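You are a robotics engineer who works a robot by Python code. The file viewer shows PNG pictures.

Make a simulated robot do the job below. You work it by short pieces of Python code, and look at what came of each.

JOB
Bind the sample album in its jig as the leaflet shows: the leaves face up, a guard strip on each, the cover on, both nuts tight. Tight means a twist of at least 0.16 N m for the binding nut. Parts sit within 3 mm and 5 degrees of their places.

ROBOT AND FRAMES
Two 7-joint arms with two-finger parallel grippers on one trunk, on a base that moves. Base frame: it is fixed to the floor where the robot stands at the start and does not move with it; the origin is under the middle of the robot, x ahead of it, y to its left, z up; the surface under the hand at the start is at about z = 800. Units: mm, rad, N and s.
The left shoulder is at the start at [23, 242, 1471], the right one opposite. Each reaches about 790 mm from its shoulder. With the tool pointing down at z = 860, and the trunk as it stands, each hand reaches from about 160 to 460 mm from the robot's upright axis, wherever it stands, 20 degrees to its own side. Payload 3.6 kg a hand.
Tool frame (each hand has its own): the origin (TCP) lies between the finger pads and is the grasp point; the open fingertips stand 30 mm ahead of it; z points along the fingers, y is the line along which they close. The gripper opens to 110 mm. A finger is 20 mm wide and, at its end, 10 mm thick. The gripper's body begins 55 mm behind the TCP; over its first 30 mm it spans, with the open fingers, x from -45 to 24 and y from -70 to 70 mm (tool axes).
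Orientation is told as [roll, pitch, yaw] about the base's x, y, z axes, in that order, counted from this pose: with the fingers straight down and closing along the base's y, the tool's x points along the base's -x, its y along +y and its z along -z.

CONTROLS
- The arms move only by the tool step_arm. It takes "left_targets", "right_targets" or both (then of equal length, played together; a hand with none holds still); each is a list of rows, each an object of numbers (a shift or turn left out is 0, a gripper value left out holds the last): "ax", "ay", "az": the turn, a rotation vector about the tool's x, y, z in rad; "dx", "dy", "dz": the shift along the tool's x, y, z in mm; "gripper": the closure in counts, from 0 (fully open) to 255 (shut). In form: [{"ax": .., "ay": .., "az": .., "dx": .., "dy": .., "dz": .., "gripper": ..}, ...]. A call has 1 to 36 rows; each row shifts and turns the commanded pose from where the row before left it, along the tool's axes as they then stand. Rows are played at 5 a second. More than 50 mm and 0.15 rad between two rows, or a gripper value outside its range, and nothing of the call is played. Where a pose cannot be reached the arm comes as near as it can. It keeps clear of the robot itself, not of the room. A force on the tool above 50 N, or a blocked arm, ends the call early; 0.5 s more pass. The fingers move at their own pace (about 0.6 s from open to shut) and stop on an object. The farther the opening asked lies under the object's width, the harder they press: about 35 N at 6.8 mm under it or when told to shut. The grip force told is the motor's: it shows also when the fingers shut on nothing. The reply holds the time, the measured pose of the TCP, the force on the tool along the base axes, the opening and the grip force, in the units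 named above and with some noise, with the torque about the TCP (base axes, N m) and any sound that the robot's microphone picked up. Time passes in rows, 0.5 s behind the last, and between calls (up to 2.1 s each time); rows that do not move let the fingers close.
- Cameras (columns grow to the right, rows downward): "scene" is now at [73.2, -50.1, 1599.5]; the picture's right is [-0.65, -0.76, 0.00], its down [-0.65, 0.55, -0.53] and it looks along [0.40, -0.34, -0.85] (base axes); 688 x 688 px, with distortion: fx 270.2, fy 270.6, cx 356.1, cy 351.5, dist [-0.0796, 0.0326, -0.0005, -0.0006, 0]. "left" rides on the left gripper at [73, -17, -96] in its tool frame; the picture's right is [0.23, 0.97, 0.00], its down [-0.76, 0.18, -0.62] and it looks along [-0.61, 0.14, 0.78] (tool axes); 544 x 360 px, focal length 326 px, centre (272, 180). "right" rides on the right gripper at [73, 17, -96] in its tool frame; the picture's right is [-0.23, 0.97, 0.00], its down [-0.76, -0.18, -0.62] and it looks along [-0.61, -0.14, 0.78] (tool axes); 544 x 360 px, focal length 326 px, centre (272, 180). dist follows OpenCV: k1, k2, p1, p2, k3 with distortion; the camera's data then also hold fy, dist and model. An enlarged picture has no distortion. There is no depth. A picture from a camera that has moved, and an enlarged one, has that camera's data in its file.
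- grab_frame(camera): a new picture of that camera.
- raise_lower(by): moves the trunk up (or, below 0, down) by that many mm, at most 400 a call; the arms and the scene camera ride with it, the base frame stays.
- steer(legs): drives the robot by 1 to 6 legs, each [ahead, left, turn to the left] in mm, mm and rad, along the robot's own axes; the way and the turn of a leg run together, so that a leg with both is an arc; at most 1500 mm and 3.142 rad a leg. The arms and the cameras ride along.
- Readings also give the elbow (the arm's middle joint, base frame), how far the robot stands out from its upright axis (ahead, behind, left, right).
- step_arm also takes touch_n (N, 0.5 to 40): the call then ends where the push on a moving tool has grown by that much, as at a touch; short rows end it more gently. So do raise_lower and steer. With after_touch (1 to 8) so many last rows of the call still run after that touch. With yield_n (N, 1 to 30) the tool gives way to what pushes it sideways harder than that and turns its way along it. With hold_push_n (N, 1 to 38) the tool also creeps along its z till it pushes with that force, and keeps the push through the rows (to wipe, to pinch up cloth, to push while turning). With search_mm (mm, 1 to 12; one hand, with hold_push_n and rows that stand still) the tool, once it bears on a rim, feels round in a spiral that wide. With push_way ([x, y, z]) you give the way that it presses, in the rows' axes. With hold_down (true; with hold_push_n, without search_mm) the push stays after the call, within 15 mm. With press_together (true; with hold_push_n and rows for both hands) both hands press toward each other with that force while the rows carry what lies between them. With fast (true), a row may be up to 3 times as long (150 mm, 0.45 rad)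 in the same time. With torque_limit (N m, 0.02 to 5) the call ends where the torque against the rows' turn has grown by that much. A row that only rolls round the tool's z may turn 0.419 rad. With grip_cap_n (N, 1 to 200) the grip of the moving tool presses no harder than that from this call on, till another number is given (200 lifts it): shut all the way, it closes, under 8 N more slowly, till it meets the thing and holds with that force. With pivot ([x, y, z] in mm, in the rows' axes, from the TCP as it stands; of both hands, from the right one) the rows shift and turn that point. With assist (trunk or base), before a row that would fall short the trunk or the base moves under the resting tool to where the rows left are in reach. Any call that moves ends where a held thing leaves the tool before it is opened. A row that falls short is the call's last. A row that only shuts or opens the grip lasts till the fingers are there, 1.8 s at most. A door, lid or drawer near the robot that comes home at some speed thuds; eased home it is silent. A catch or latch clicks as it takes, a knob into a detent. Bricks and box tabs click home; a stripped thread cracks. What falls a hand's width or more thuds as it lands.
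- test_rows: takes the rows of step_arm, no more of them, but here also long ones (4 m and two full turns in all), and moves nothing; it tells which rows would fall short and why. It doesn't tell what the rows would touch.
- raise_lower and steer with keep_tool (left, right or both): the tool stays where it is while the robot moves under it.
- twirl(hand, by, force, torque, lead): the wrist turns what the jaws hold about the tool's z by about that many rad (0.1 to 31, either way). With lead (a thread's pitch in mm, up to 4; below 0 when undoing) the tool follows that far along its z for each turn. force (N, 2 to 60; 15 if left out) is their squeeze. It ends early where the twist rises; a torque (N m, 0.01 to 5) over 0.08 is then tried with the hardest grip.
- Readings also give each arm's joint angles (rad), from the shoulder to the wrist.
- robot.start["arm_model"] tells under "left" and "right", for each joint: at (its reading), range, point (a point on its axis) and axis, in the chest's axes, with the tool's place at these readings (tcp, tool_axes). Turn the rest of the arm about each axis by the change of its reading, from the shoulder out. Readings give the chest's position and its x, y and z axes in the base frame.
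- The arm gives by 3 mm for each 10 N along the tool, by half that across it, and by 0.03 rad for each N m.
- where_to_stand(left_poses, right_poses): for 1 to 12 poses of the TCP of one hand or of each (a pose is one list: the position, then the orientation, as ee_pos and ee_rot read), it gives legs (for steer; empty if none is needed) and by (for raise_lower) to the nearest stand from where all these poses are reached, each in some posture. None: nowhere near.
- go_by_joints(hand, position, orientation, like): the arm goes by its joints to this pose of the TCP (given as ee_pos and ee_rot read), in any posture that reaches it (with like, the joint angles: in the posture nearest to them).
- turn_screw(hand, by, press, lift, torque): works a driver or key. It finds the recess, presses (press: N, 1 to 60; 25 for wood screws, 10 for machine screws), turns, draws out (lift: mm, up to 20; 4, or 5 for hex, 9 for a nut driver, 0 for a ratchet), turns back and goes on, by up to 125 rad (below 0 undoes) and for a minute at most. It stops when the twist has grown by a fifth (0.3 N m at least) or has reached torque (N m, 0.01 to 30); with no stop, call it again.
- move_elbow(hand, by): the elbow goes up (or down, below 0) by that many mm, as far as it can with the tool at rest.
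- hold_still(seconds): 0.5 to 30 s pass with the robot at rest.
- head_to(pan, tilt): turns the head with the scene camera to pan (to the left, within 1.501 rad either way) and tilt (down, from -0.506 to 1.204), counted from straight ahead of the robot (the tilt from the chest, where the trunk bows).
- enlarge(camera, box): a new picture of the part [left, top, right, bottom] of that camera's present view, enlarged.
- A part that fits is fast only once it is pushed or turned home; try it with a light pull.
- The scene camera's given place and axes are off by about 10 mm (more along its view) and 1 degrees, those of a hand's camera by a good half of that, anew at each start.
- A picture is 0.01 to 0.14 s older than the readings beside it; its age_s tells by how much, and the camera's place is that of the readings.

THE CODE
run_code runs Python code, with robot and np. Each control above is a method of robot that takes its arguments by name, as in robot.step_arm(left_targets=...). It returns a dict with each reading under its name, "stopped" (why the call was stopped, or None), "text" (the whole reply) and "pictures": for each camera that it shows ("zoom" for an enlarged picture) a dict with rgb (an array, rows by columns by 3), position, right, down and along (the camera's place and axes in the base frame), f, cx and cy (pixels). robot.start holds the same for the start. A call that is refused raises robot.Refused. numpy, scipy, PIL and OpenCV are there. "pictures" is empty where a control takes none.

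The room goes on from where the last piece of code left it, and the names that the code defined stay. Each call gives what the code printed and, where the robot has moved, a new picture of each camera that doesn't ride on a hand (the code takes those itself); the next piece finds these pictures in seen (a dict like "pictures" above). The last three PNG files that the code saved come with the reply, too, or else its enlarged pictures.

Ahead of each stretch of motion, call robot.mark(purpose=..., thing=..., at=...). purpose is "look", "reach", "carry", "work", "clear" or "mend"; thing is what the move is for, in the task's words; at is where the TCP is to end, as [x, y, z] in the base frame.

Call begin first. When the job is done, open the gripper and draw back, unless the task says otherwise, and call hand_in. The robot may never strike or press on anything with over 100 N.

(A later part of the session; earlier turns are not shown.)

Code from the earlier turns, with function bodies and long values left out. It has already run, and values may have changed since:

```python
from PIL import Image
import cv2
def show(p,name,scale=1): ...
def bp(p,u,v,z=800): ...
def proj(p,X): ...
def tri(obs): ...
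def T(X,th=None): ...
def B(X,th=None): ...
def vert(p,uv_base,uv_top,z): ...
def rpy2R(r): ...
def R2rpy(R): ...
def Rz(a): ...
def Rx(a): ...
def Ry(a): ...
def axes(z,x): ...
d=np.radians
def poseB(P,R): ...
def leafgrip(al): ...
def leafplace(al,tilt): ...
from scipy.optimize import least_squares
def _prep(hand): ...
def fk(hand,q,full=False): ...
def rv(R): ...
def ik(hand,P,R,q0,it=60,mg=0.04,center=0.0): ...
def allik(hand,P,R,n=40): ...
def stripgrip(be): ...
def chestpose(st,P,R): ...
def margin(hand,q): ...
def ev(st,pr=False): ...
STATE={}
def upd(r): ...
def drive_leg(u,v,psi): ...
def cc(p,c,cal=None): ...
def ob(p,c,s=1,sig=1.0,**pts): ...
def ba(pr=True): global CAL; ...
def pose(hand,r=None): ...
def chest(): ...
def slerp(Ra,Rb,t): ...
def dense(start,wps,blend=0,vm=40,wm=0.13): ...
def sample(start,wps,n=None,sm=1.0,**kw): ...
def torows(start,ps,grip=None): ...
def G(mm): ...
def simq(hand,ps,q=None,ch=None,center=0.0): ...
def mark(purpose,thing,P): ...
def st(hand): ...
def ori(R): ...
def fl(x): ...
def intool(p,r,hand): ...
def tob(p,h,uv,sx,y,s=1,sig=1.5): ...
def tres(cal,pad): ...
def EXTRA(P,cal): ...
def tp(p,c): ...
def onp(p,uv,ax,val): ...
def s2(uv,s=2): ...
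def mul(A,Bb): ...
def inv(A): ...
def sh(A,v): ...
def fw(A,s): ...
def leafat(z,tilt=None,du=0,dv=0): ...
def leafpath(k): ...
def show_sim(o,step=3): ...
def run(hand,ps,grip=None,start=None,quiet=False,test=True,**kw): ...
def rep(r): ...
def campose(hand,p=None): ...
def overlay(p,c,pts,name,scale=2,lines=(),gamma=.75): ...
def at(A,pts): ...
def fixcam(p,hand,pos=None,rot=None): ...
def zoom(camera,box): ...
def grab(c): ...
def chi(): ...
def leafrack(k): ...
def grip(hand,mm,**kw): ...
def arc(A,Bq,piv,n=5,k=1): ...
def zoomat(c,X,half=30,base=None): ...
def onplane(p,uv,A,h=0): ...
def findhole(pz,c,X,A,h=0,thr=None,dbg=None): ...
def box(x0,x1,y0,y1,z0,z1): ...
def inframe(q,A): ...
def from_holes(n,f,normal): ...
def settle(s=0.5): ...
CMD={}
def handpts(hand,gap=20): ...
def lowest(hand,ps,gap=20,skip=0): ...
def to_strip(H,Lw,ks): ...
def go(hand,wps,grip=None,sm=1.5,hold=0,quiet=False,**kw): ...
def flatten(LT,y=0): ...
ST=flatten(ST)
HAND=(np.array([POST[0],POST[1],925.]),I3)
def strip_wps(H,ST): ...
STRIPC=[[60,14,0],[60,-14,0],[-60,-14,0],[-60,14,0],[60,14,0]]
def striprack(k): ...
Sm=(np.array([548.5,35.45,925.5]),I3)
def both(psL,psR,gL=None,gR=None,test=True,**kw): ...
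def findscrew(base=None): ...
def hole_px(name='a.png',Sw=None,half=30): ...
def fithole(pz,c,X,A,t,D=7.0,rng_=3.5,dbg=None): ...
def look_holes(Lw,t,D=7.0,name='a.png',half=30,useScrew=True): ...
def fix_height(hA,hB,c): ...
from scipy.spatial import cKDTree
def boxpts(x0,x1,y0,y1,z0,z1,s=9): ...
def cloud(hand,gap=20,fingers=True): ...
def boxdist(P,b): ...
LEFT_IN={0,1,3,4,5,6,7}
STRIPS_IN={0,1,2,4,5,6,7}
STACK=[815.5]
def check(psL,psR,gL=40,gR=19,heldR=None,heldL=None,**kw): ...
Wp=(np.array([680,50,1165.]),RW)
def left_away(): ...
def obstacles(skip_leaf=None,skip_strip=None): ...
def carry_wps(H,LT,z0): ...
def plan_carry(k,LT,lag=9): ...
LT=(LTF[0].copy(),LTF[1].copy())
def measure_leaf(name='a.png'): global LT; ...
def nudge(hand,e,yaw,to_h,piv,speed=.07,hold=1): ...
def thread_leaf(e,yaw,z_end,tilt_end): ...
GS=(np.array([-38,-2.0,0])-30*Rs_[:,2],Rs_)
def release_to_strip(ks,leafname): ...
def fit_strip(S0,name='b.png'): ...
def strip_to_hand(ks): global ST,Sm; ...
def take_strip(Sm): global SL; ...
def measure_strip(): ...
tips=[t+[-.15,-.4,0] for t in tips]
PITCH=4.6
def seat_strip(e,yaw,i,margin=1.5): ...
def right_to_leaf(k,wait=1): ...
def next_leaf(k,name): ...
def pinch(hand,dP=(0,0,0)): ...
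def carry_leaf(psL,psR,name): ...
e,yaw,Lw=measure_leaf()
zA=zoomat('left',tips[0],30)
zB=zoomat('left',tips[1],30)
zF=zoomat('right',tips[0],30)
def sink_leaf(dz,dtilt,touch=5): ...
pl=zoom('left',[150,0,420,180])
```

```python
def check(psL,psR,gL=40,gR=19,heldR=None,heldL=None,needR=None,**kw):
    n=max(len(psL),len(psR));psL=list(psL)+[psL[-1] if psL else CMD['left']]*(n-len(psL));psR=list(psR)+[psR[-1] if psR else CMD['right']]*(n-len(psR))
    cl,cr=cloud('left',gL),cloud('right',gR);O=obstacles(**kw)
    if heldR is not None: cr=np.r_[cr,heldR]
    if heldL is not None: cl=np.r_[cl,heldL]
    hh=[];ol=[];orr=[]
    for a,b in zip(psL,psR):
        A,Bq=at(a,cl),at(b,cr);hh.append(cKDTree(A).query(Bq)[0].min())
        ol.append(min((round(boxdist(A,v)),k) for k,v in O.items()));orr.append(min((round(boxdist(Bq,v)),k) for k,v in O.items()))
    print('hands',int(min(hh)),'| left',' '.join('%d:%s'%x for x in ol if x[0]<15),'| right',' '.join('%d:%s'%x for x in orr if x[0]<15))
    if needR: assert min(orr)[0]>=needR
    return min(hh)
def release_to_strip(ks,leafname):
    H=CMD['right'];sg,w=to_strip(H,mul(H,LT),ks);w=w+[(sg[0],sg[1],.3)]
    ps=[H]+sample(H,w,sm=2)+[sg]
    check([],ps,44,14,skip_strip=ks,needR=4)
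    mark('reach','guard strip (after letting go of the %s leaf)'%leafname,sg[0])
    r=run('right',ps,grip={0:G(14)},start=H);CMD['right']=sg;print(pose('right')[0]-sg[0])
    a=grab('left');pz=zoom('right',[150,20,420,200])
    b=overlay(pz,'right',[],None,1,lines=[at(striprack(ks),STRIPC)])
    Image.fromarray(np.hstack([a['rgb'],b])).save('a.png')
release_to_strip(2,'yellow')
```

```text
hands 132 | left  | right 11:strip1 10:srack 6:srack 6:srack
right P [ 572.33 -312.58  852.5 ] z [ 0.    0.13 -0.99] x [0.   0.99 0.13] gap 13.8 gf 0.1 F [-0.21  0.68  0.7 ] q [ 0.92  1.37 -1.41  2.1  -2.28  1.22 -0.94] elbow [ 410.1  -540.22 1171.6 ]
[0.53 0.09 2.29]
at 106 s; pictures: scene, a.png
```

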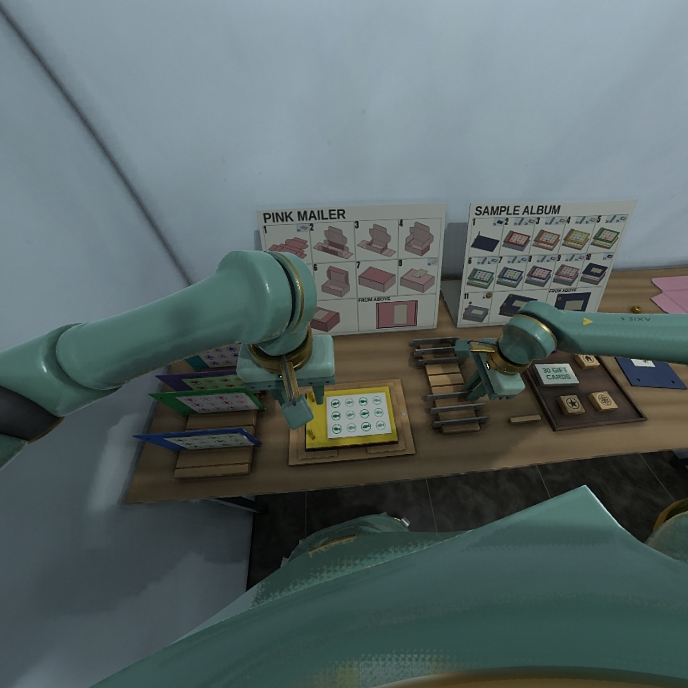

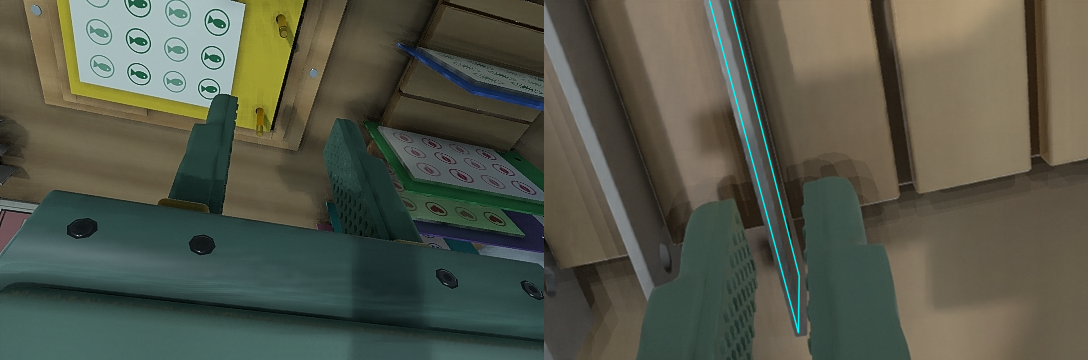

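```python
def resync(hand,w=.6):
    P,R=pose(hand);C0=CMD[hand];print('resync',hand,P-C0[0],(rv(R@C0[1].T)*1000).round(0))
    CMD[hand]=(C0[0]+w*(P-C0[0]),slerp(C0[1],R,w))
def strip_to_hand(ks):
    global ST,Sm
    r=pinch('right');assert 1.2<STATE['right_finger_gap']<3.5;STRIPS_IN.discard(ks)
    resync('right');ST=flatten(mul(inv(CMD['right']),striprack(ks)));w=strip_wps(CMD['right'],ST)
    m=check([],sample(CMD['right'],w,sm=2),44,3,heldR=at(ST,boxpts(-60,60,-14,14,-1.5,1.5)));assert m>14
    mark('carry','guard strip',w[-1][0])
    r=go('right',w,sm=2,hold=1)
    Sm=fit_strip(HAND)
strip_to_hand(2)
```

```text
right P [ 571.97 -312.53  852.2 ] z [ 0.    0.13 -0.99] x [0.   0.99 0.13] gap 2.5 gf 35.0 F [1.49 0.59 1.6 ] q [ 0.92  1.37 -1.41  2.1  -2.28  1.22 -0.94] elbow [ 410.1  -540.22 1171.6 ]
resync right [0.17 0.15 1.99] [-7. -3. -2.]
hands 21 | left  | right 0:srack 13:srack
right P [502.3    2.65 920.9 ] z [ 0.14  0.99 -0.01] x [ 0.99 -0.14  0.  ] gap 2.5 gf 36.0 F [ 0.65 -0.69  0.2 ] q [ 0.28  0.79 -1.06  2.03 -0.39  0.27 -0.82] elbow [ 375.92 -449.33  999.6 ]
strip off [-2.9 -0.5 -4.3] -6 [543.99  34.88 920.7 ] 0.63
at 112 s; pictures: scene, b.png
```

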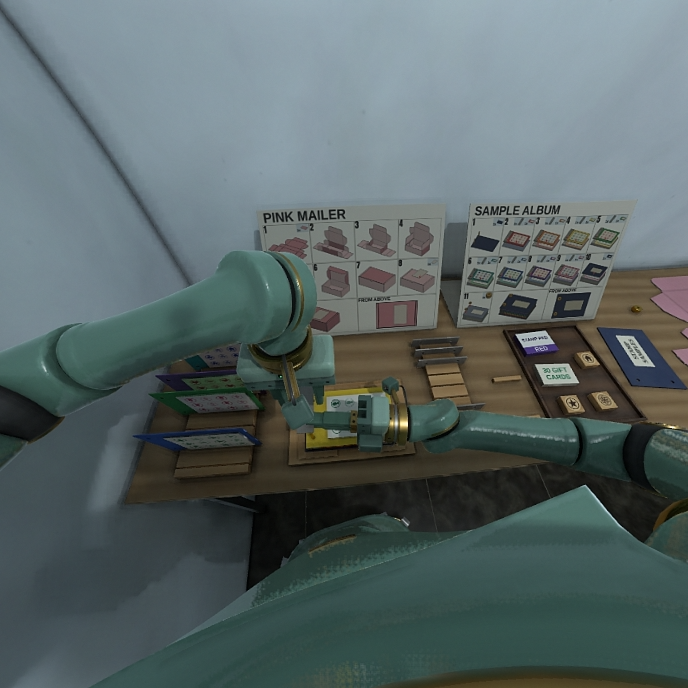

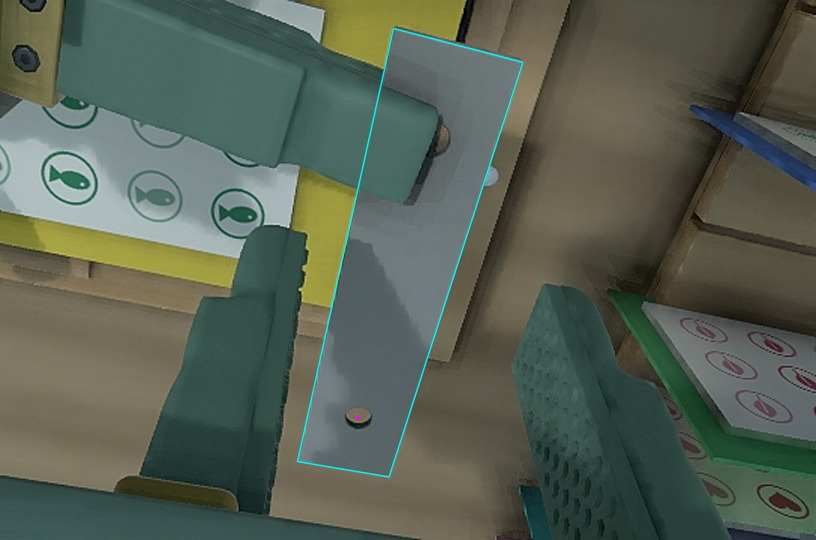

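```python
HIST={'left':[],'right':[]}
def track(hand,wpos=1.3,wrot=.005,n=5):
    """fit the rigid offset between my record of the aim and the readings, over the last few rests"""
    Hs=HIST[hand];Hs.append([CMD[hand],pose(hand)]);del Hs[:-n];c=CMD[hand][0]
    def ap(x,A): R=cv2.Rodrigues(x[3:]/1000)[0];return (c+R@(A[0]-c)+x[:3],R@A[1])
    def f(x): return np.concatenate([np.r_[(ap(x,a)[0]-b[0])/wpos,rv(ap(x,a)[1]@b[1].T)/wrot] for a,b in Hs]+[x[:3]/3,x[3:]/10])
    x=least_squares(f,np.zeros(6)).x;print('track',hand,x)
    for h in Hs: h[0]=ap(x,h[0])
    CMD[hand]=Hs[-1][0]
sgc=mul(striprack(2),GS);HIST['right'].append([(sgc[0]+.6*np.array([.17,.15,1.99]),cv2.Rodrigues(.6*np.array([-7,-3,-2.])/1000)[0]@sgc[1]),(np.array([571.97,-312.53,852.2]),cv2.Rodrigues(np.array([-7,-3,-2.])/1000)[0]@sgc[1])])
print(pose('right')[0]-CMD['right'][0],rv(pose('right')[1]@CMD['right'][1].T)*1000)
e,yaw=take_strip(Sm)
print(pose('right')[0]-CMD['right'][0],rv(pose('right')[1]@CMD['right'][1].T)*1000);track('right')
```

```text
[-2.5   0.17 -4.1 ] [-9.84  0.34 -0.95]
landed off [-0.66 -1.48  0.1 ]
left P [543.28  33.49 945.3 ] z [-0.  0. -1.] x [-1.    0.01  0.  ] gap 26.8 gf 35.4 F [0.24 2.54 0.4 ] q [ 1.12  0.19 -1.29  1.86  1.95 -2.35  2.19] elbow [ 449.79  296.82 1069.8 ]
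right F [-0.2, -2.1, 0.8]
left P [546.39  34.4  895.2 ] z [-0.  0. -1.] x [-1. -0.  0.] gap 26.8 gf 34.6 F [ 0.27  0.13 -0.1 ] q [ 0.97  0.18 -1.26  1.78  1.74 -2.3   2.06] elbow [ 425.63  289.23 1034.  ]
right P [489.99 -85.   924.4 ] z [ 0.14  0.99 -0.01] x [ 0.99 -0.14  0.  ] gap 19.2 gf 0.0 F [0.99 0.24 0.  ] q [ 0.04  1.02 -0.86  2.09 -0.31  0.5  -1.01] elbow [ 341.76 -510.44 1046.8 ]
screw off [-0.66  0.48  0.  ] [7.5 7.6] | holes-posts [ 0.61 -0.92  5.04] [ 0.87 -0.9   4.73] spacing 80.16 1.17 0.79
strip-posts [ 0.6  -0.96  5.14] yaw mrad 0.3 strip in tool [-0.38  0.07 24.25]
[-2.64  1.7  -0.6 ] [-9.84  0.34 -1.95]
track right [-1.23  0.99 -0.54 -5.8  -0.92  0.25]
at 116 s; pictures: scene, a.png
```

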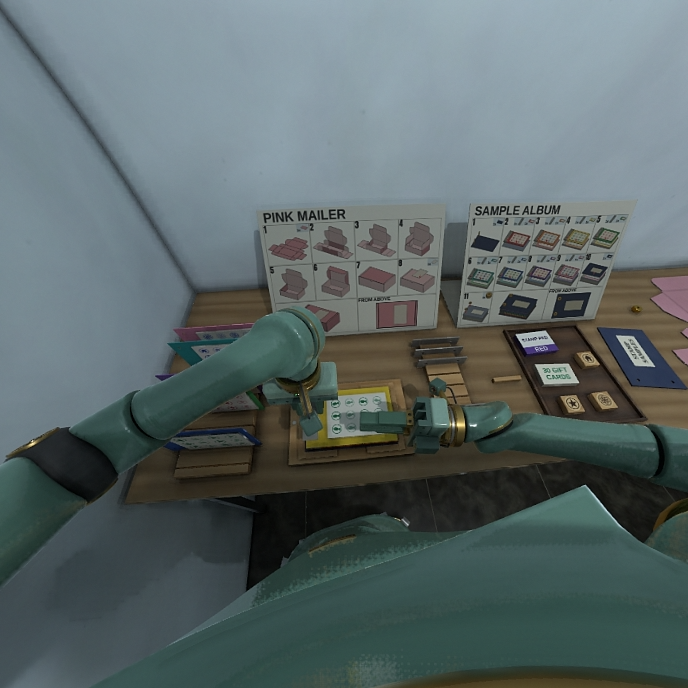

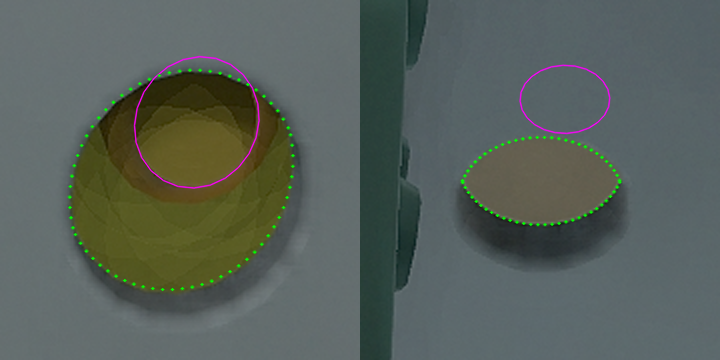

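```python
def seat_strip(e,yaw,i,margin=1.5):
    C0=CMD['left'];R=Rz(-yaw)@C0[1];tipz=pose('left')[0][2]-30;drop=tipz-(812.1+PITCH*i+margin)
    t1=C0[0]-[e[0],e[1],max(e[2]-3,.5)];t2=C0[0]-[e[0],e[1],e[2]+7];t3=C0[0]-[e[0],e[1],drop]
    mark('carry','guard strip',t3)
    r=go('left',[(t1,R,.05),(t2,R,.1),(t3,R,.12)],sm=1,touch_n=9)
    a=zoom('left',[150,0,420,240]);b=zoom('right',[290,0,544,168]);Image.fromarray(np.hstack([a['rgb'],b['rgb']])).save('b.png')
    STACK[0]=812.1+PITCH*i+3.5
    return not r['stopped'] and np.linalg.norm(STATE['left_ft_force'])<5
if seat_strip(e,yaw,2): next_leaf(3,'green')
```

```text
left P [544.09  33.65 853.1 ] z [-0.  0. -1.] x [-1. -0.  0.] gap 26.8 gf 34.8 F [-0.05 -0.36 -0.3 ] q [ 0.86  0.17 -1.25  1.71  1.56 -2.22  1.91] elbow [ 405.06  284.33 1006.7 ]
hands 32 | left 0:stack 6:stack | right 14:leaf4a 11:leaf4a 7:leaf4a 7:leaf4a 7:leaf4a
min q6 0.19 [ 0.93  0.43 -1.48  1.69 -2.04  0.25 -0.47]
left P [ 678.88   48.22 1166.5 ] z [ 0.76  0.01 -0.65] x [-0.65  0.   -0.76] gap 43.8 gf 0.1 F [-0.06 -0.8  -0.4 ] q [ 1.41  0.17 -1.1   1.96  1.4  -2.31  2.  ] elbow [ 484.46  302.28 1159.5 ]
right P [573.96 138.26 903.4 ] z [ 0.03  0.94 -0.34] x [-0.07  0.34  0.94] gap 19.2 gf 0.1 F [ 0.5   0.35 -0.9 ] q [ 0.9   0.43 -1.45  1.69 -2.02  0.27 -0.52] elbow [ 513.12 -320.83 1022.4 ]
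[-0.32 -1.05 -0.82]
at 124 s; pictures: scene, b.png, a.png
```

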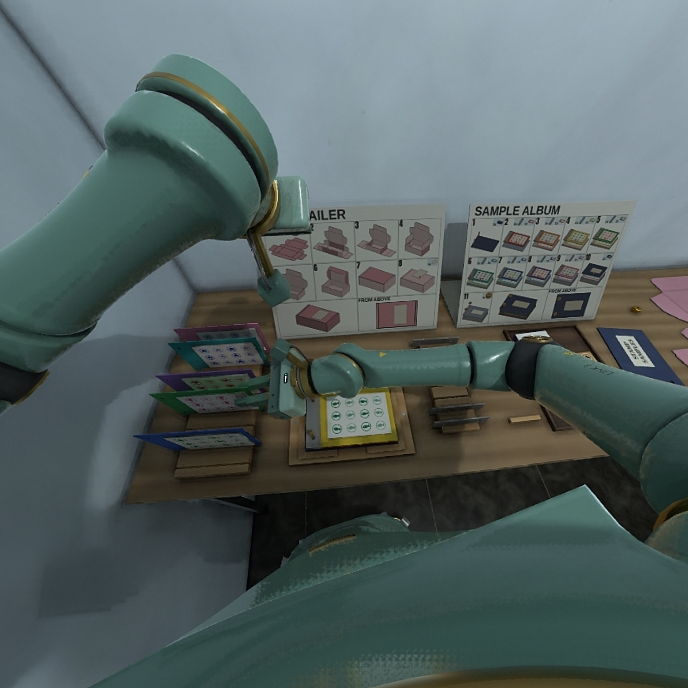

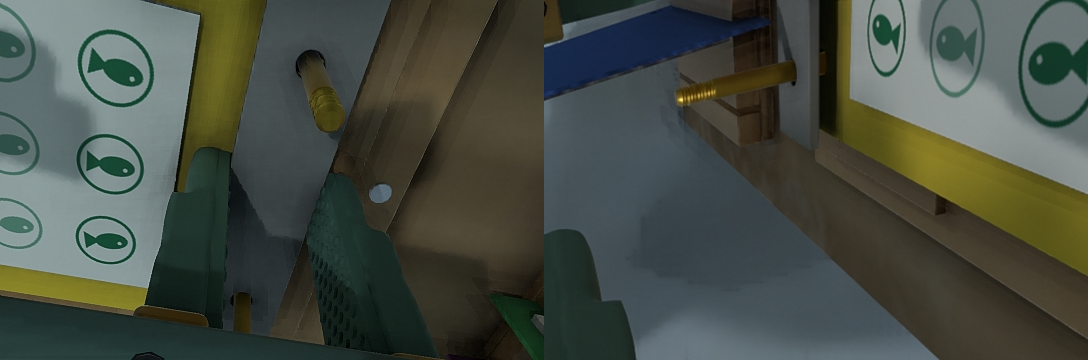

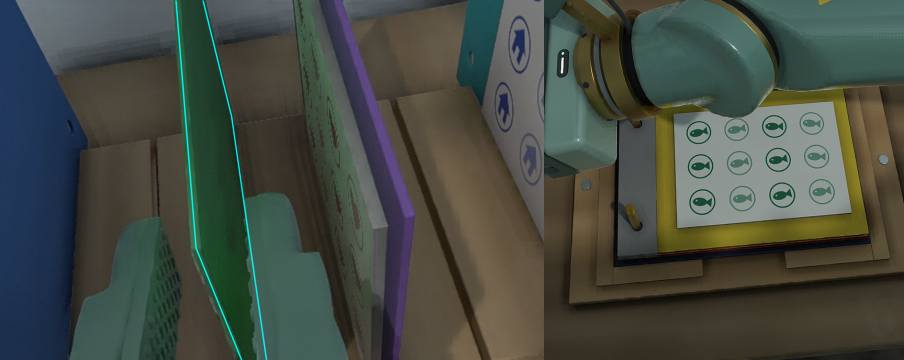

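```python
def fetch_leaf(k,name,du=0):
    r=pinch('right',[du,0,0]);assert 3<STATE['right_finger_gap']<5.5;LEFT_IN.discard(k);track('right')
    psL,psR,m=plan_carry(k,LT);assert m>20
    o=simq('right',psR,center=0.002);print('min q6',min(x[0][5] for x in o).round(2))
    e,yaw=carry_leaf(psL,psR,name)
    assert np.abs(e[:2]).max()<6 and 4<e[2]<14
    r=nudge('right',e+[.3,.2,.3],yaw,3.5,LT[0])
    e,yaw,Lw=measure_leaf()
    zF=zoomat('right',tips[0],30)
    a=np.array(Image.open('a.png'));Image.fromarray(np.hstack([a,zF['rgb'][:,100:450]])).save('a.png')
    return e,yaw
e,yaw=fetch_leaf(3,'green')
```

```text
right P [574.19 138.48 903.  ] z [ 0.02  0.94 -0.34] x [-0.08  0.34  0.94] gap 4.0 gf 35.1 F [0.51 0.57 0.4 ] q [ 0.91  0.43 -1.46  1.68 -2.    0.26 -0.53] elbow [ 517.96 -318.67 1025.2 ]
track right [-0.37 -0.15 -0.72 -1.38  0.45  1.29]
26
hands 40 | left  | right 0:lrack 12:lrack 10:post0 7:post0 7:post0 7:post0 7:post0
min q6 0.3
left P [520.09  32.54 995.2 ] z [-0.  0. -1.] x [-1. -0.  0.] gap 43.8 gf 0.1 F [-0.4  -0.08 -0.6 ] q [ 1.31  0.22 -1.36  1.98  2.13 -2.31  2.35] elbow [ 470.2   310.05 1121.9 ]
right P [ 586.53 -130.14  901.  ] z [-0.34  0.93 -0.13] x [ 0.94  0.34 -0.04] gap 4.1 gf 35.2 F [ 0.76 -0.2   0.  ] q [ 0.81  0.96 -1.35  1.51 -0.73  1.29 -0.83] elbow [ 463.29 -465.75 1079.9 ]
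screw off [-0.44 -0.61  0.  ] [7.6 7.4] | holes-posts [ 1.6  -0.1   9.59] [ 1.06 -0.28  9.79] spacing 79.36 0.92 0.7
leaf-posts [2.13 0.02 7.9 ] yaw mrad -2.2 by readings [1.42 0.05 9.56]
screw off [-0.7  -0.57  0.  ] [7.6 7.4] | holes-posts [-0.59 -0.93  3.57] [-0.92 -1.11  3.77] spacing 79.56 1.19 0.86
leaf-posts [-0.22 -0.88  2.4 ] yaw mrad -2.2 by readings [-1.87 -0.95  3.56]
at 132 s; pictures: scene, b.png, a.png
```

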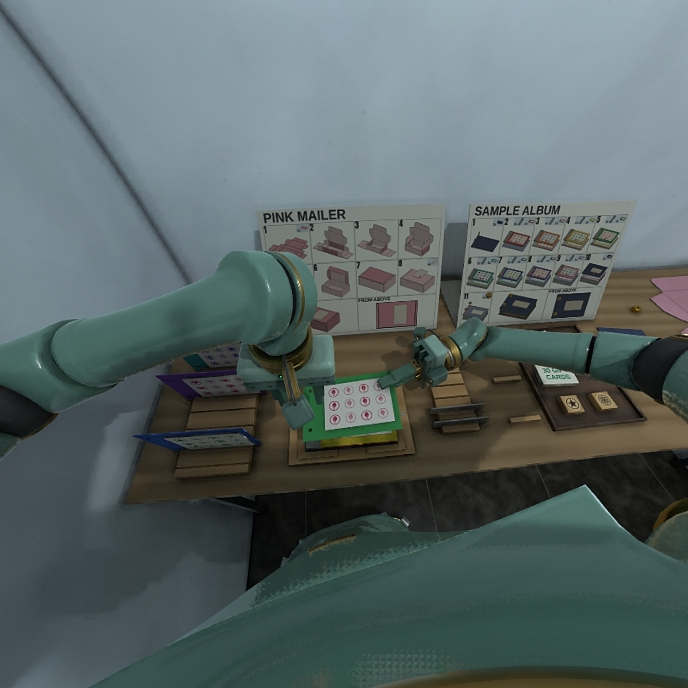

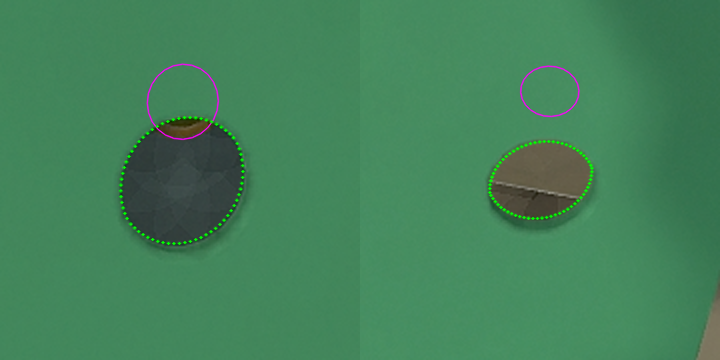

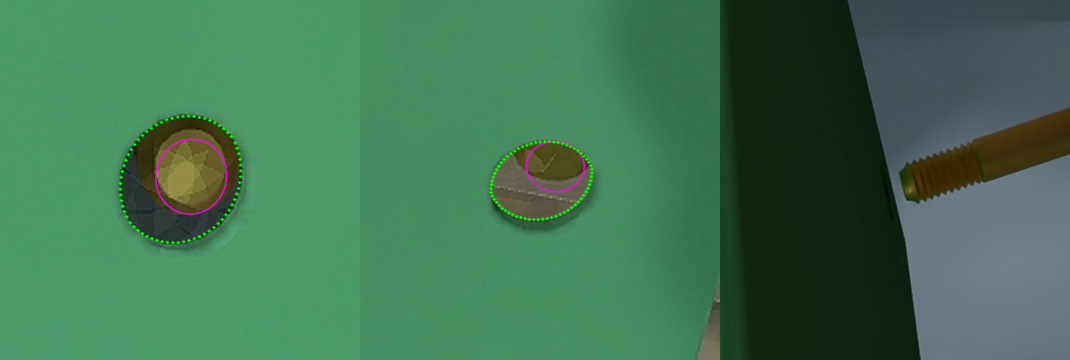

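```python
tips=[t+[-.1,0,-1] for t in tips];POST=(tips[0]+tips[1])/2;e=e+[.15,0.05,1.1]
def thread_leaf(e,yaw,z_end,tilt_end,name):
    C0=CMD['right'];piv=LT[0];c=at(C0,piv)[0];R=Rz(-yaw)@C0[1];out=[]
    for h,tl,k in((min(e[2]-.5,2.0),0,.03),(-6,0,.08),(z_end-POST[2],tilt_end-d(9),.15)):
        R2=Rx(-tl)@R;c2=c-[e[0],e[1],e[2]-h];out.append((c2-R2@piv,R2,k))
    mark('carry',name,out[-1][0])
    r=go('right',out,sm=1,touch_n=5)
    if r['stopped']: HIST['right'].clear()
    pl=zoom('left',[150,0,420,180]);show(pl,'b.png',1)
    return not r['stopped'] and np.linalg.norm(STATE['right_ft_force'])<3 and np.linalg.norm(STATE['right_torque'])<.15
ok=thread_leaf(e,yaw,843,d(10.5),'green leaf');print(ok,STATE['right_torque'])
```

```text
right P [ 582.55 -130.14  873.7 ] z [-0.34  0.93 -0.15] x [ 0.94  0.34 -0.05] gap 4.0 gf 35.6 F [ 0.23  0.22 -0.7 ] q [ 0.79  0.92 -1.36  1.44 -0.76  1.31 -0.86] elbow [ 466.5  -458.94 1067.6 ]
True [0.0, -0.03, 0.02]
at 134 s; pictures: scene, b.png
```

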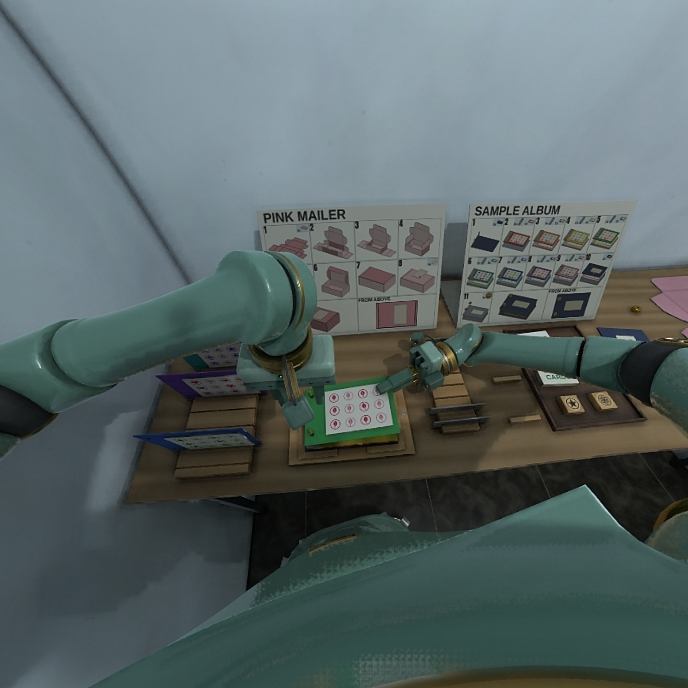

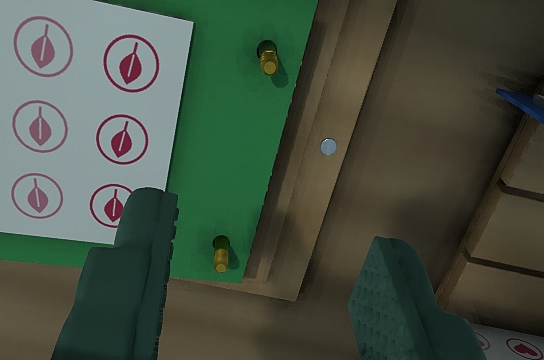

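```python
def strip_to_hand(ks):
    global ST,Sm
    r=pinch('right');assert 1.2<STATE['right_finger_gap']<3.5;STRIPS_IN.discard(ks)
    track('right');ST=flatten(mul(inv(CMD['right']),striprack(ks)));w=strip_wps(CMD['right'],ST)
    m=check([],sample(CMD['right'],w,sm=2),44,3,heldR=at(ST,boxpts(-60,60,-14,14,-1.5,1.5)));assert m>14
    mark('carry','guard strip',w[-1][0])
    r=go('right',w,sm=2,hold=1)
    Sm=fit_strip(mul(pose('right'),ST))
release_to_strip(5,'green')
assert np.abs(pose('right')[0]-CMD['right'][0]).max()<3.5
strip_to_hand(5)
```

```text
hands 134 | left  | right 11:strip6 10:srack 6:srack 6:srack
right P [ 661.88 -312.73  849.5 ] z [ 0.    0.14 -0.99] x [-0.    0.99  0.14] gap 13.9 gf 0.0 F [ 0.32  0.26 -0.4 ] q [ 1.24  1.2  -1.64  1.76 -2.07  1.22 -1.13] elbow [ 463.65 -509.33 1163.6 ]
[ 0.08 -0.06 -0.71]
right P [ 662.37 -312.83  849.3 ] z [ 0.01  0.14 -0.99] x [-0.    0.99  0.14] gap 2.3 gf 34.5 F [ 2.28  0.08 -0.7 ] q [ 1.24  1.2  -1.64  1.76 -2.07  1.22 -1.13] elbow [ 463.65 -509.33 1163.6 ]
track right [ 0.26  0.01 -0.13 -0.18 -1.05  0.67]
hands 21 | left  | right 0:srack 13:srack
right P [504.76   4.24 924.5 ] z [ 0.14  0.99 -0.  ] x [ 0.99 -0.14  0.  ] gap 2.3 gf 34.6 F [ 0.26 -0.32 -0.3 ] q [ 0.33  0.8  -1.11  2.03 -0.2   0.25 -0.97] elbow [ 387.17 -452.11  998.8 ]
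strip off [-0.2 -2.4 -2.2] 0 [546.8   33.32 922.28] 0.61
at 144 s; pictures: scene, a.png, b.png
```

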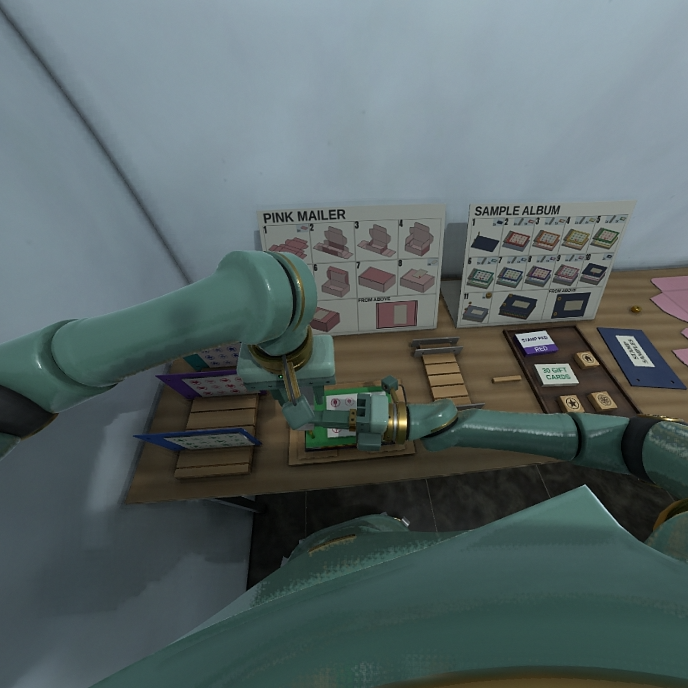

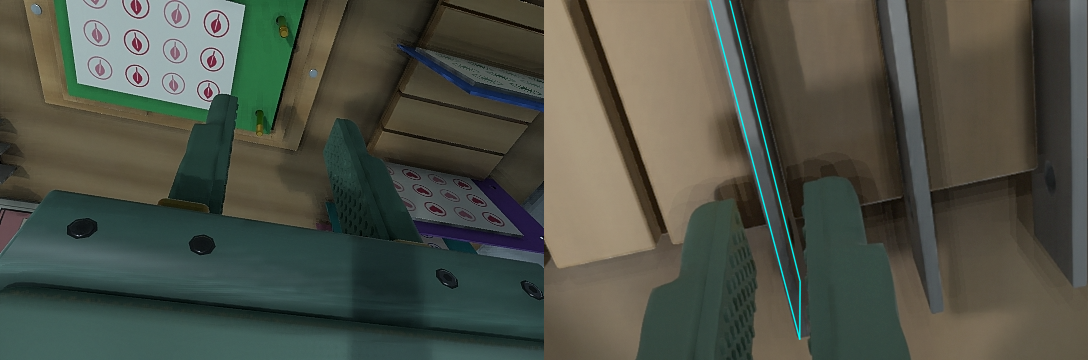

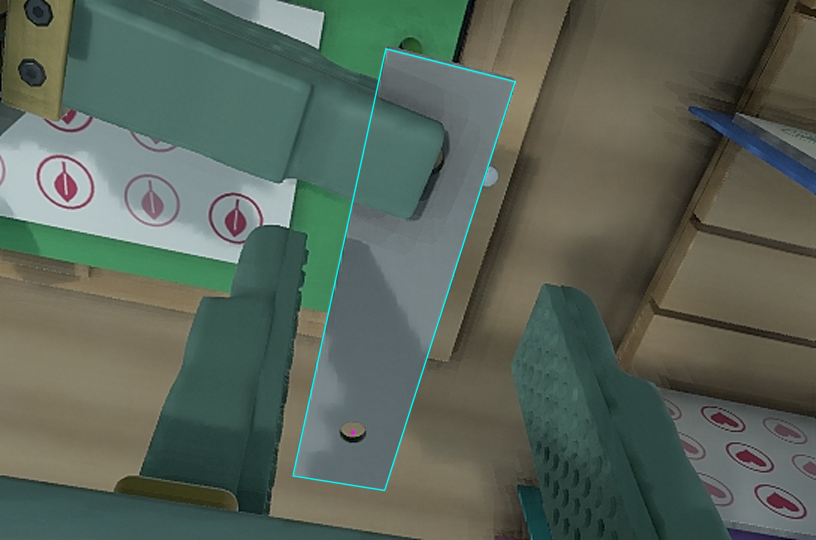

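```python
CMD['left']=sh(CMD['left'],[-.6,-1.5,0])
e,yaw=take_strip(Sm);track('right')
```

```text
landed off [ 0.27 -2.25  0.22]
left P [545.96  33.42 948.4 ] z [-0.    0.01 -1.  ] x [-1.  0.  0.] gap 26.9 gf 35.2 F [0.9  2.08 0.4 ] q [ 1.15  0.19 -1.32  1.85  1.94 -2.31  2.18] elbow [ 453.22  296.33 1078.1 ]
right F [-1.4, -0.4, -0.2]
left P [545.67  34.28 896.2 ] z [-0.    0.01 -1.  ] x [-1.  0.  0.] gap 26.9 gf 35.1 F [-0.58  0.06  0.9 ] q [ 1.    0.19 -1.29  1.78  1.74 -2.26  2.04] elbow [ 431.24  291.87 1039.9 ]
right P [490.38 -85.37 925.1 ] z [0.14 0.99 0.  ] x [ 0.99 -0.14  0.  ] gap 19.5 gf 0.1 F [0.18 0.09 0.  ] q [ 0.09  1.03 -0.92  2.09 -0.2   0.51 -1.11] elbow [ 345.57 -508.21 1053.9 ]
screw off [-1.05 -0.05  0.  ] [7.5 7.6] | holes-posts [0.72 0.3  7.  ] [ 1.66 -0.56  6.77] spacing 80.84 1.26 0.78
strip-posts [ 0.44 -0.39  8.21] yaw mrad -10.7 strip in tool [-0.43  0.14 23.18]
track right [-0.36 -0.01 -0.01  0.04 -0.37  0.03]
at 149 s; pictures: scene, a.png
```

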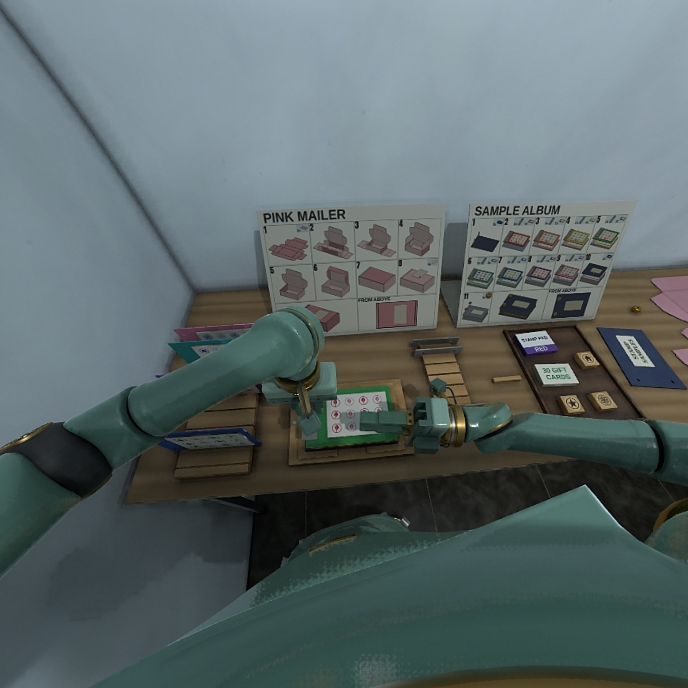

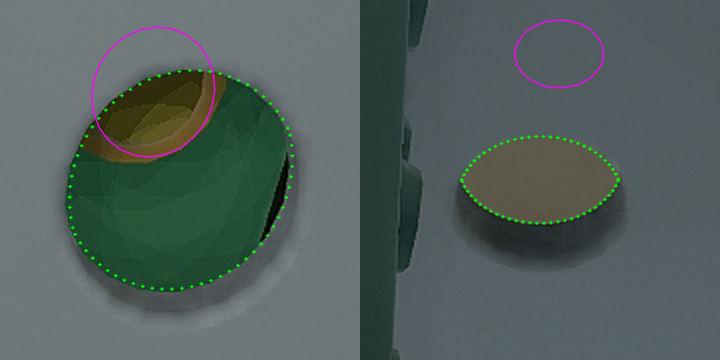

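```python
print(rv(pose('left')[1]@CMD['left'][1].T)*1000)
ok=seat_strip(e+[.1,.1,0],yaw*.8,3)
if ok:
    track('left');next_leaf(6,'teal')
```

```text
[ 5.01  2.99 -4.01]
left P [546.18  32.97 858.5 ] z [-0.  0. -1.] x [-1. -0.  0.] gap 26.9 gf 35.3 F [-0.11  0.94  5.8 ] q [ 0.9   0.18 -1.28  1.72  1.59 -2.19  1.93] elbow [ 411.07  288.7  1014.9 ]
at 152 s; pictures: scene, b.png
```

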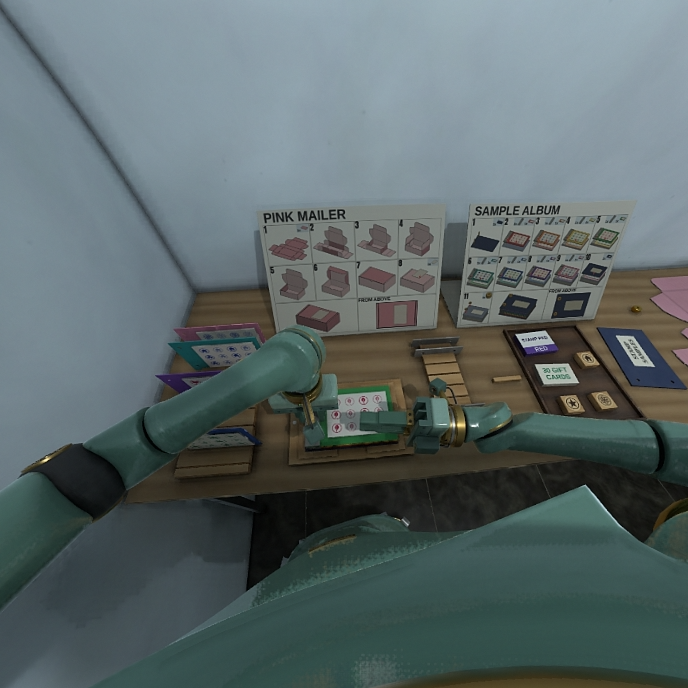

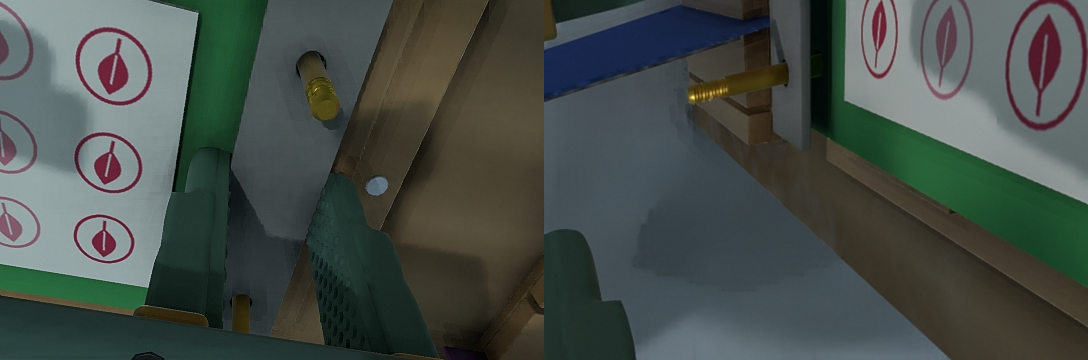

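```python
zF=zoomat('right',tips[0]-[0,0,20],30);q=tp(zF,'right')
overlay(zF,'right',[tips[0]-[0,0,h] for h in range(0,45,5)],'a.png',2);
```

```text
at 152 s; pictures: a.png
```

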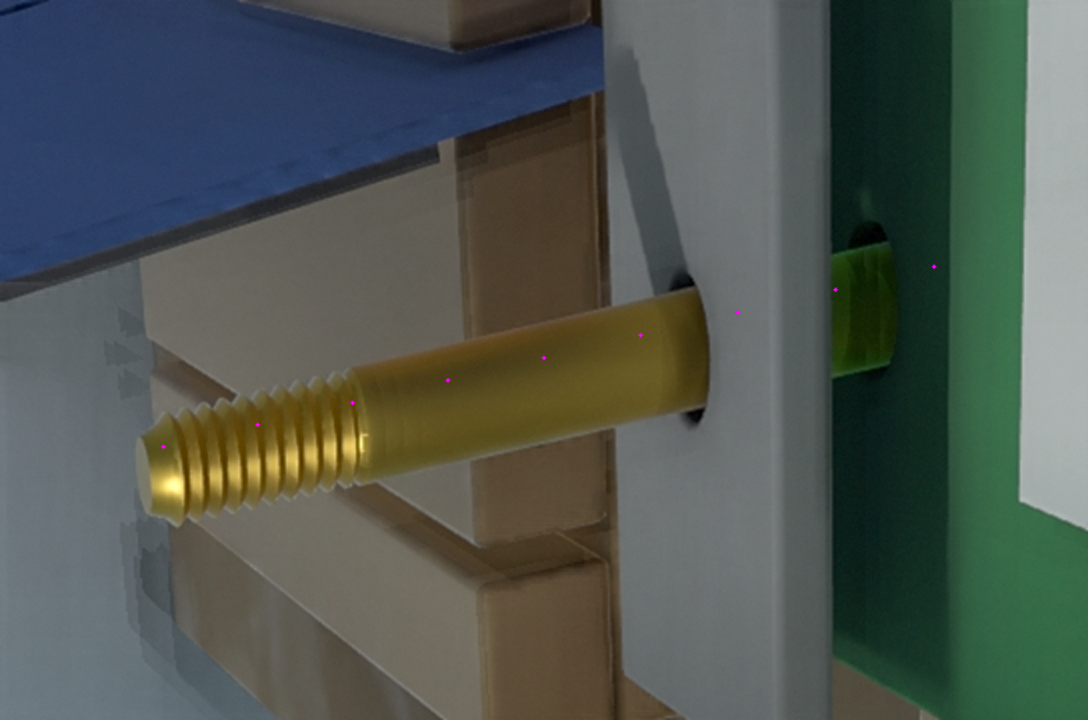

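```python
PITCH=5.0;STACK[0]=831
def left_away():
    C0=CMD['left'];C1=sh(C0,[0,0,1]);return [C1]+sample(C1,[(C0[0]+[0,0,30],C0[1],.7),(np.array([C0[0][0]+5,C0[0][1],985]),C0[1]),Wp],sm=2)
next_leaf(6,'teal');track('left')
```

```text
hands 29 | left 0:stack 3:stack | right 14:leaf7a 11:leaf7a 7:leaf7a 7:leaf7a 7:leaf7a
min q6 0.51 [ 0.98  0.3  -1.3   1.23 -1.19  0.54 -1.5 ]
left P [ 680.79   49.56 1164.9 ] z [ 0.76  0.   -0.65] x [-0.65  0.   -0.76] gap 43.6 gf 0.1 F [-0.09  0.18 -0.6 ] q [ 1.38  0.16 -1.07  1.96  1.38 -2.33  1.97] elbow [ 483.27  295.86 1147.8 ]
right P [688.41 139.2  903.3 ] z [ 0.02  0.94 -0.34] x [-0.07  0.34  0.94] gap 19.5 gf 0.1 F [ 0.57 -0.51  0.1 ] q [ 0.99  0.3  -1.31  1.23 -1.17  0.53 -1.5 ] elbow [ 535.42 -276.33 1040.4 ]
[-0.01 -0.11 -0.92]
track left [ 0.67 -0.37 -0.08  1.55  5.33  1.03]
at 157 s; pictures: scene, a.png
```

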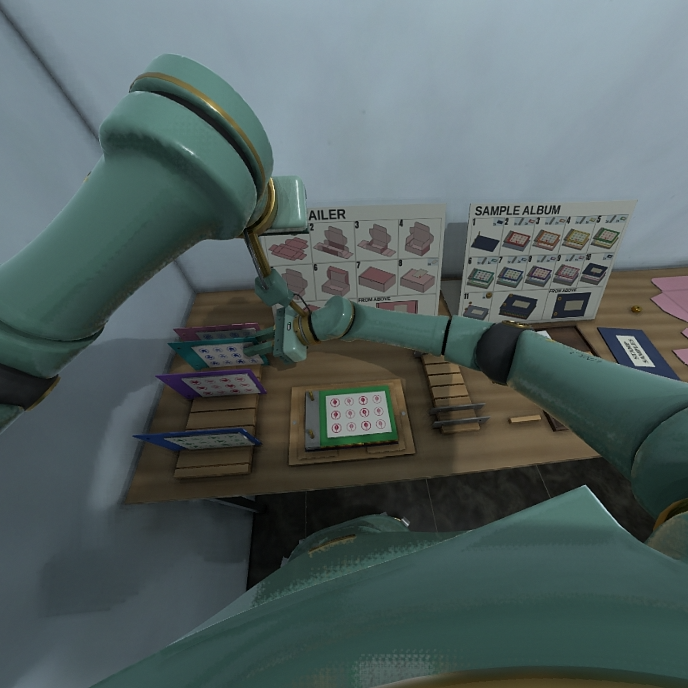

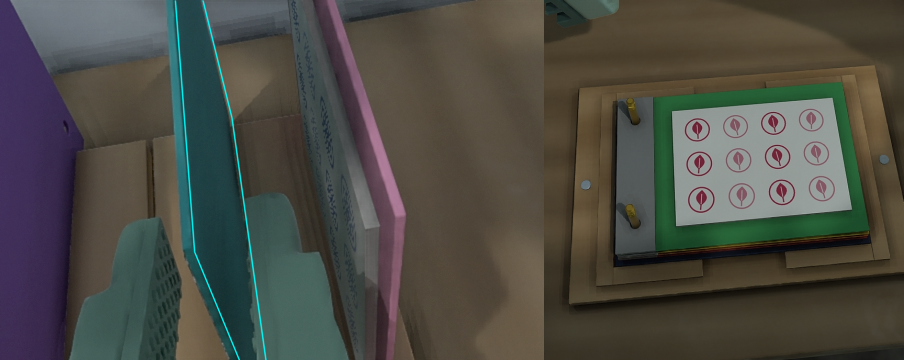

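```python
e,yaw=fetch_leaf(6,'teal',-.5)
```

```text
right P [687.98 137.78 903.9 ] z [ 0.02  0.94 -0.34] x [-0.07  0.34  0.94] gap 3.8 gf 35.0 F [-0.71  0.11 -0.3 ] q [ 0.99  0.3  -1.31  1.24 -1.17  0.54 -1.51] elbow [ 532.94 -278.82 1040.6 ]
track right [-0.22 -0.24 -0.26 -0.51  0.58  0.07]
26
hands 34 | left  | right 0:lrack 12:lrack 9:post0 6:post0 6:post0 6:post0 6:post0
min q6 0.47
left P [522.39  33.29 994.  ] z [ 0. -0. -1.] x [-1. -0. -0.] gap 43.6 gf 0.1 F [ 0.63  0.3  -0.3 ] q [ 1.32  0.23 -1.37  1.99  2.1  -2.28  2.33] elbow [ 471.23  311.86 1121.9 ]
right P [ 586.6  -132.87  899.4 ] z [-0.34  0.93 -0.13] x [ 0.94  0.34 -0.05] gap 3.8 gf 35.6 F [-1.1   0.92 -1.4 ] q [ 0.89  0.97 -1.46  1.51 -0.66  1.28 -0.88] elbow [ 472.54 -467.81 1086.2 ]
screw off [ 0.13 -0.68  0.  ] [7.7 7.5] | holes-posts [ 1.56 -2.08  9.25] [ 0.91 -1.95  9.3 ] spacing 79.24 1.17 0.88
leaf-posts [ 2.17 -1.79  7.14] yaw mrad 1.7 by readings [ 1.23 -2.72  9.28]
screw off [ 0.45 -0.39  0.  ] [7.5 7.6] | holes-posts [-2.2  -0.54  6.23] [-3.13 -0.41  6.27] spacing 78.96 1.42 1.08
leaf-posts [-1.43 -0.14  3.28] yaw mrad 1.7 by readings [-3.58  0.22  6.08]
at 165 s; pictures: scene, b.png, a.png
```

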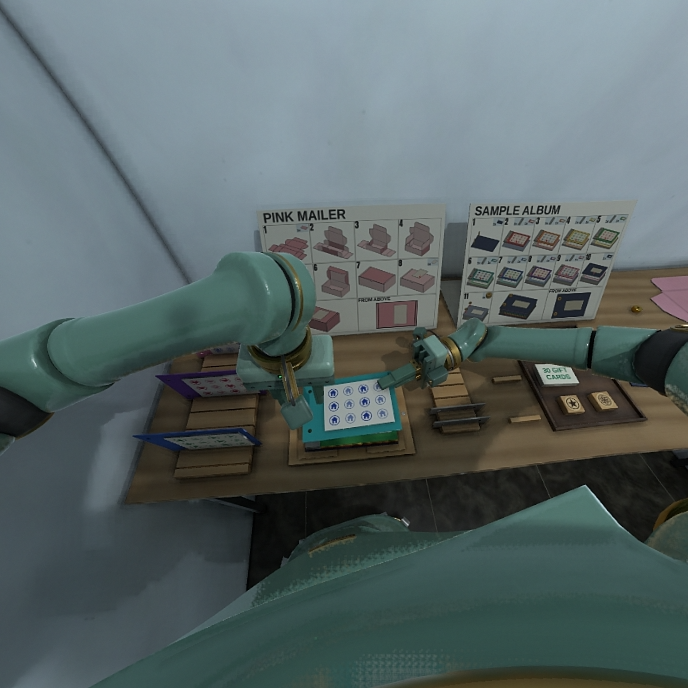

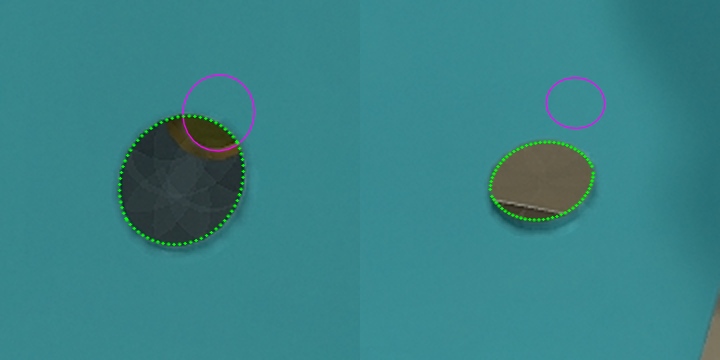

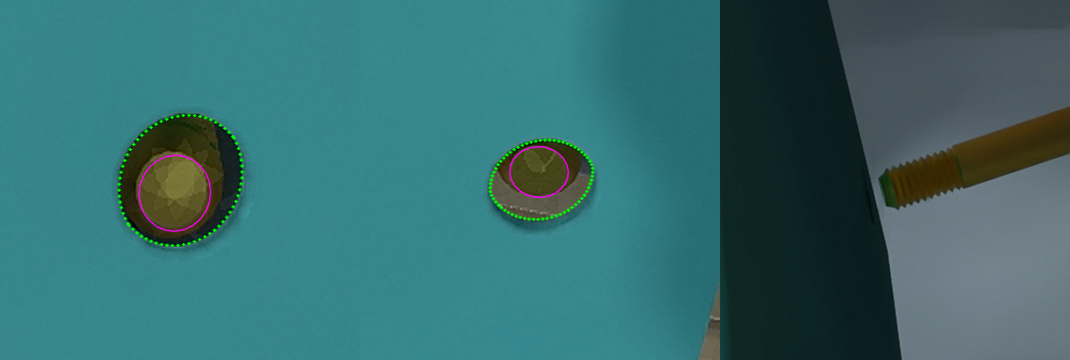

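```python
ok=thread_leaf(e+[.15,.1,0],yaw,843,d(10),'teal leaf');print(ok,STATE['right_torque'])
```

```text
right P [ 583.75 -130.34  873.2 ] z [-0.34  0.93 -0.15] x [ 0.94  0.34 -0.05] gap 3.8 gf 35.3 F [ 0.12  1.38 -0.3 ] q [ 0.85  0.92 -1.46  1.43 -0.68  1.29 -0.91] elbow [ 471.23 -457.49 1073.5 ]
True [-0.07, 0.02, -0.01]
at 167 s; pictures: scene, b.png
```

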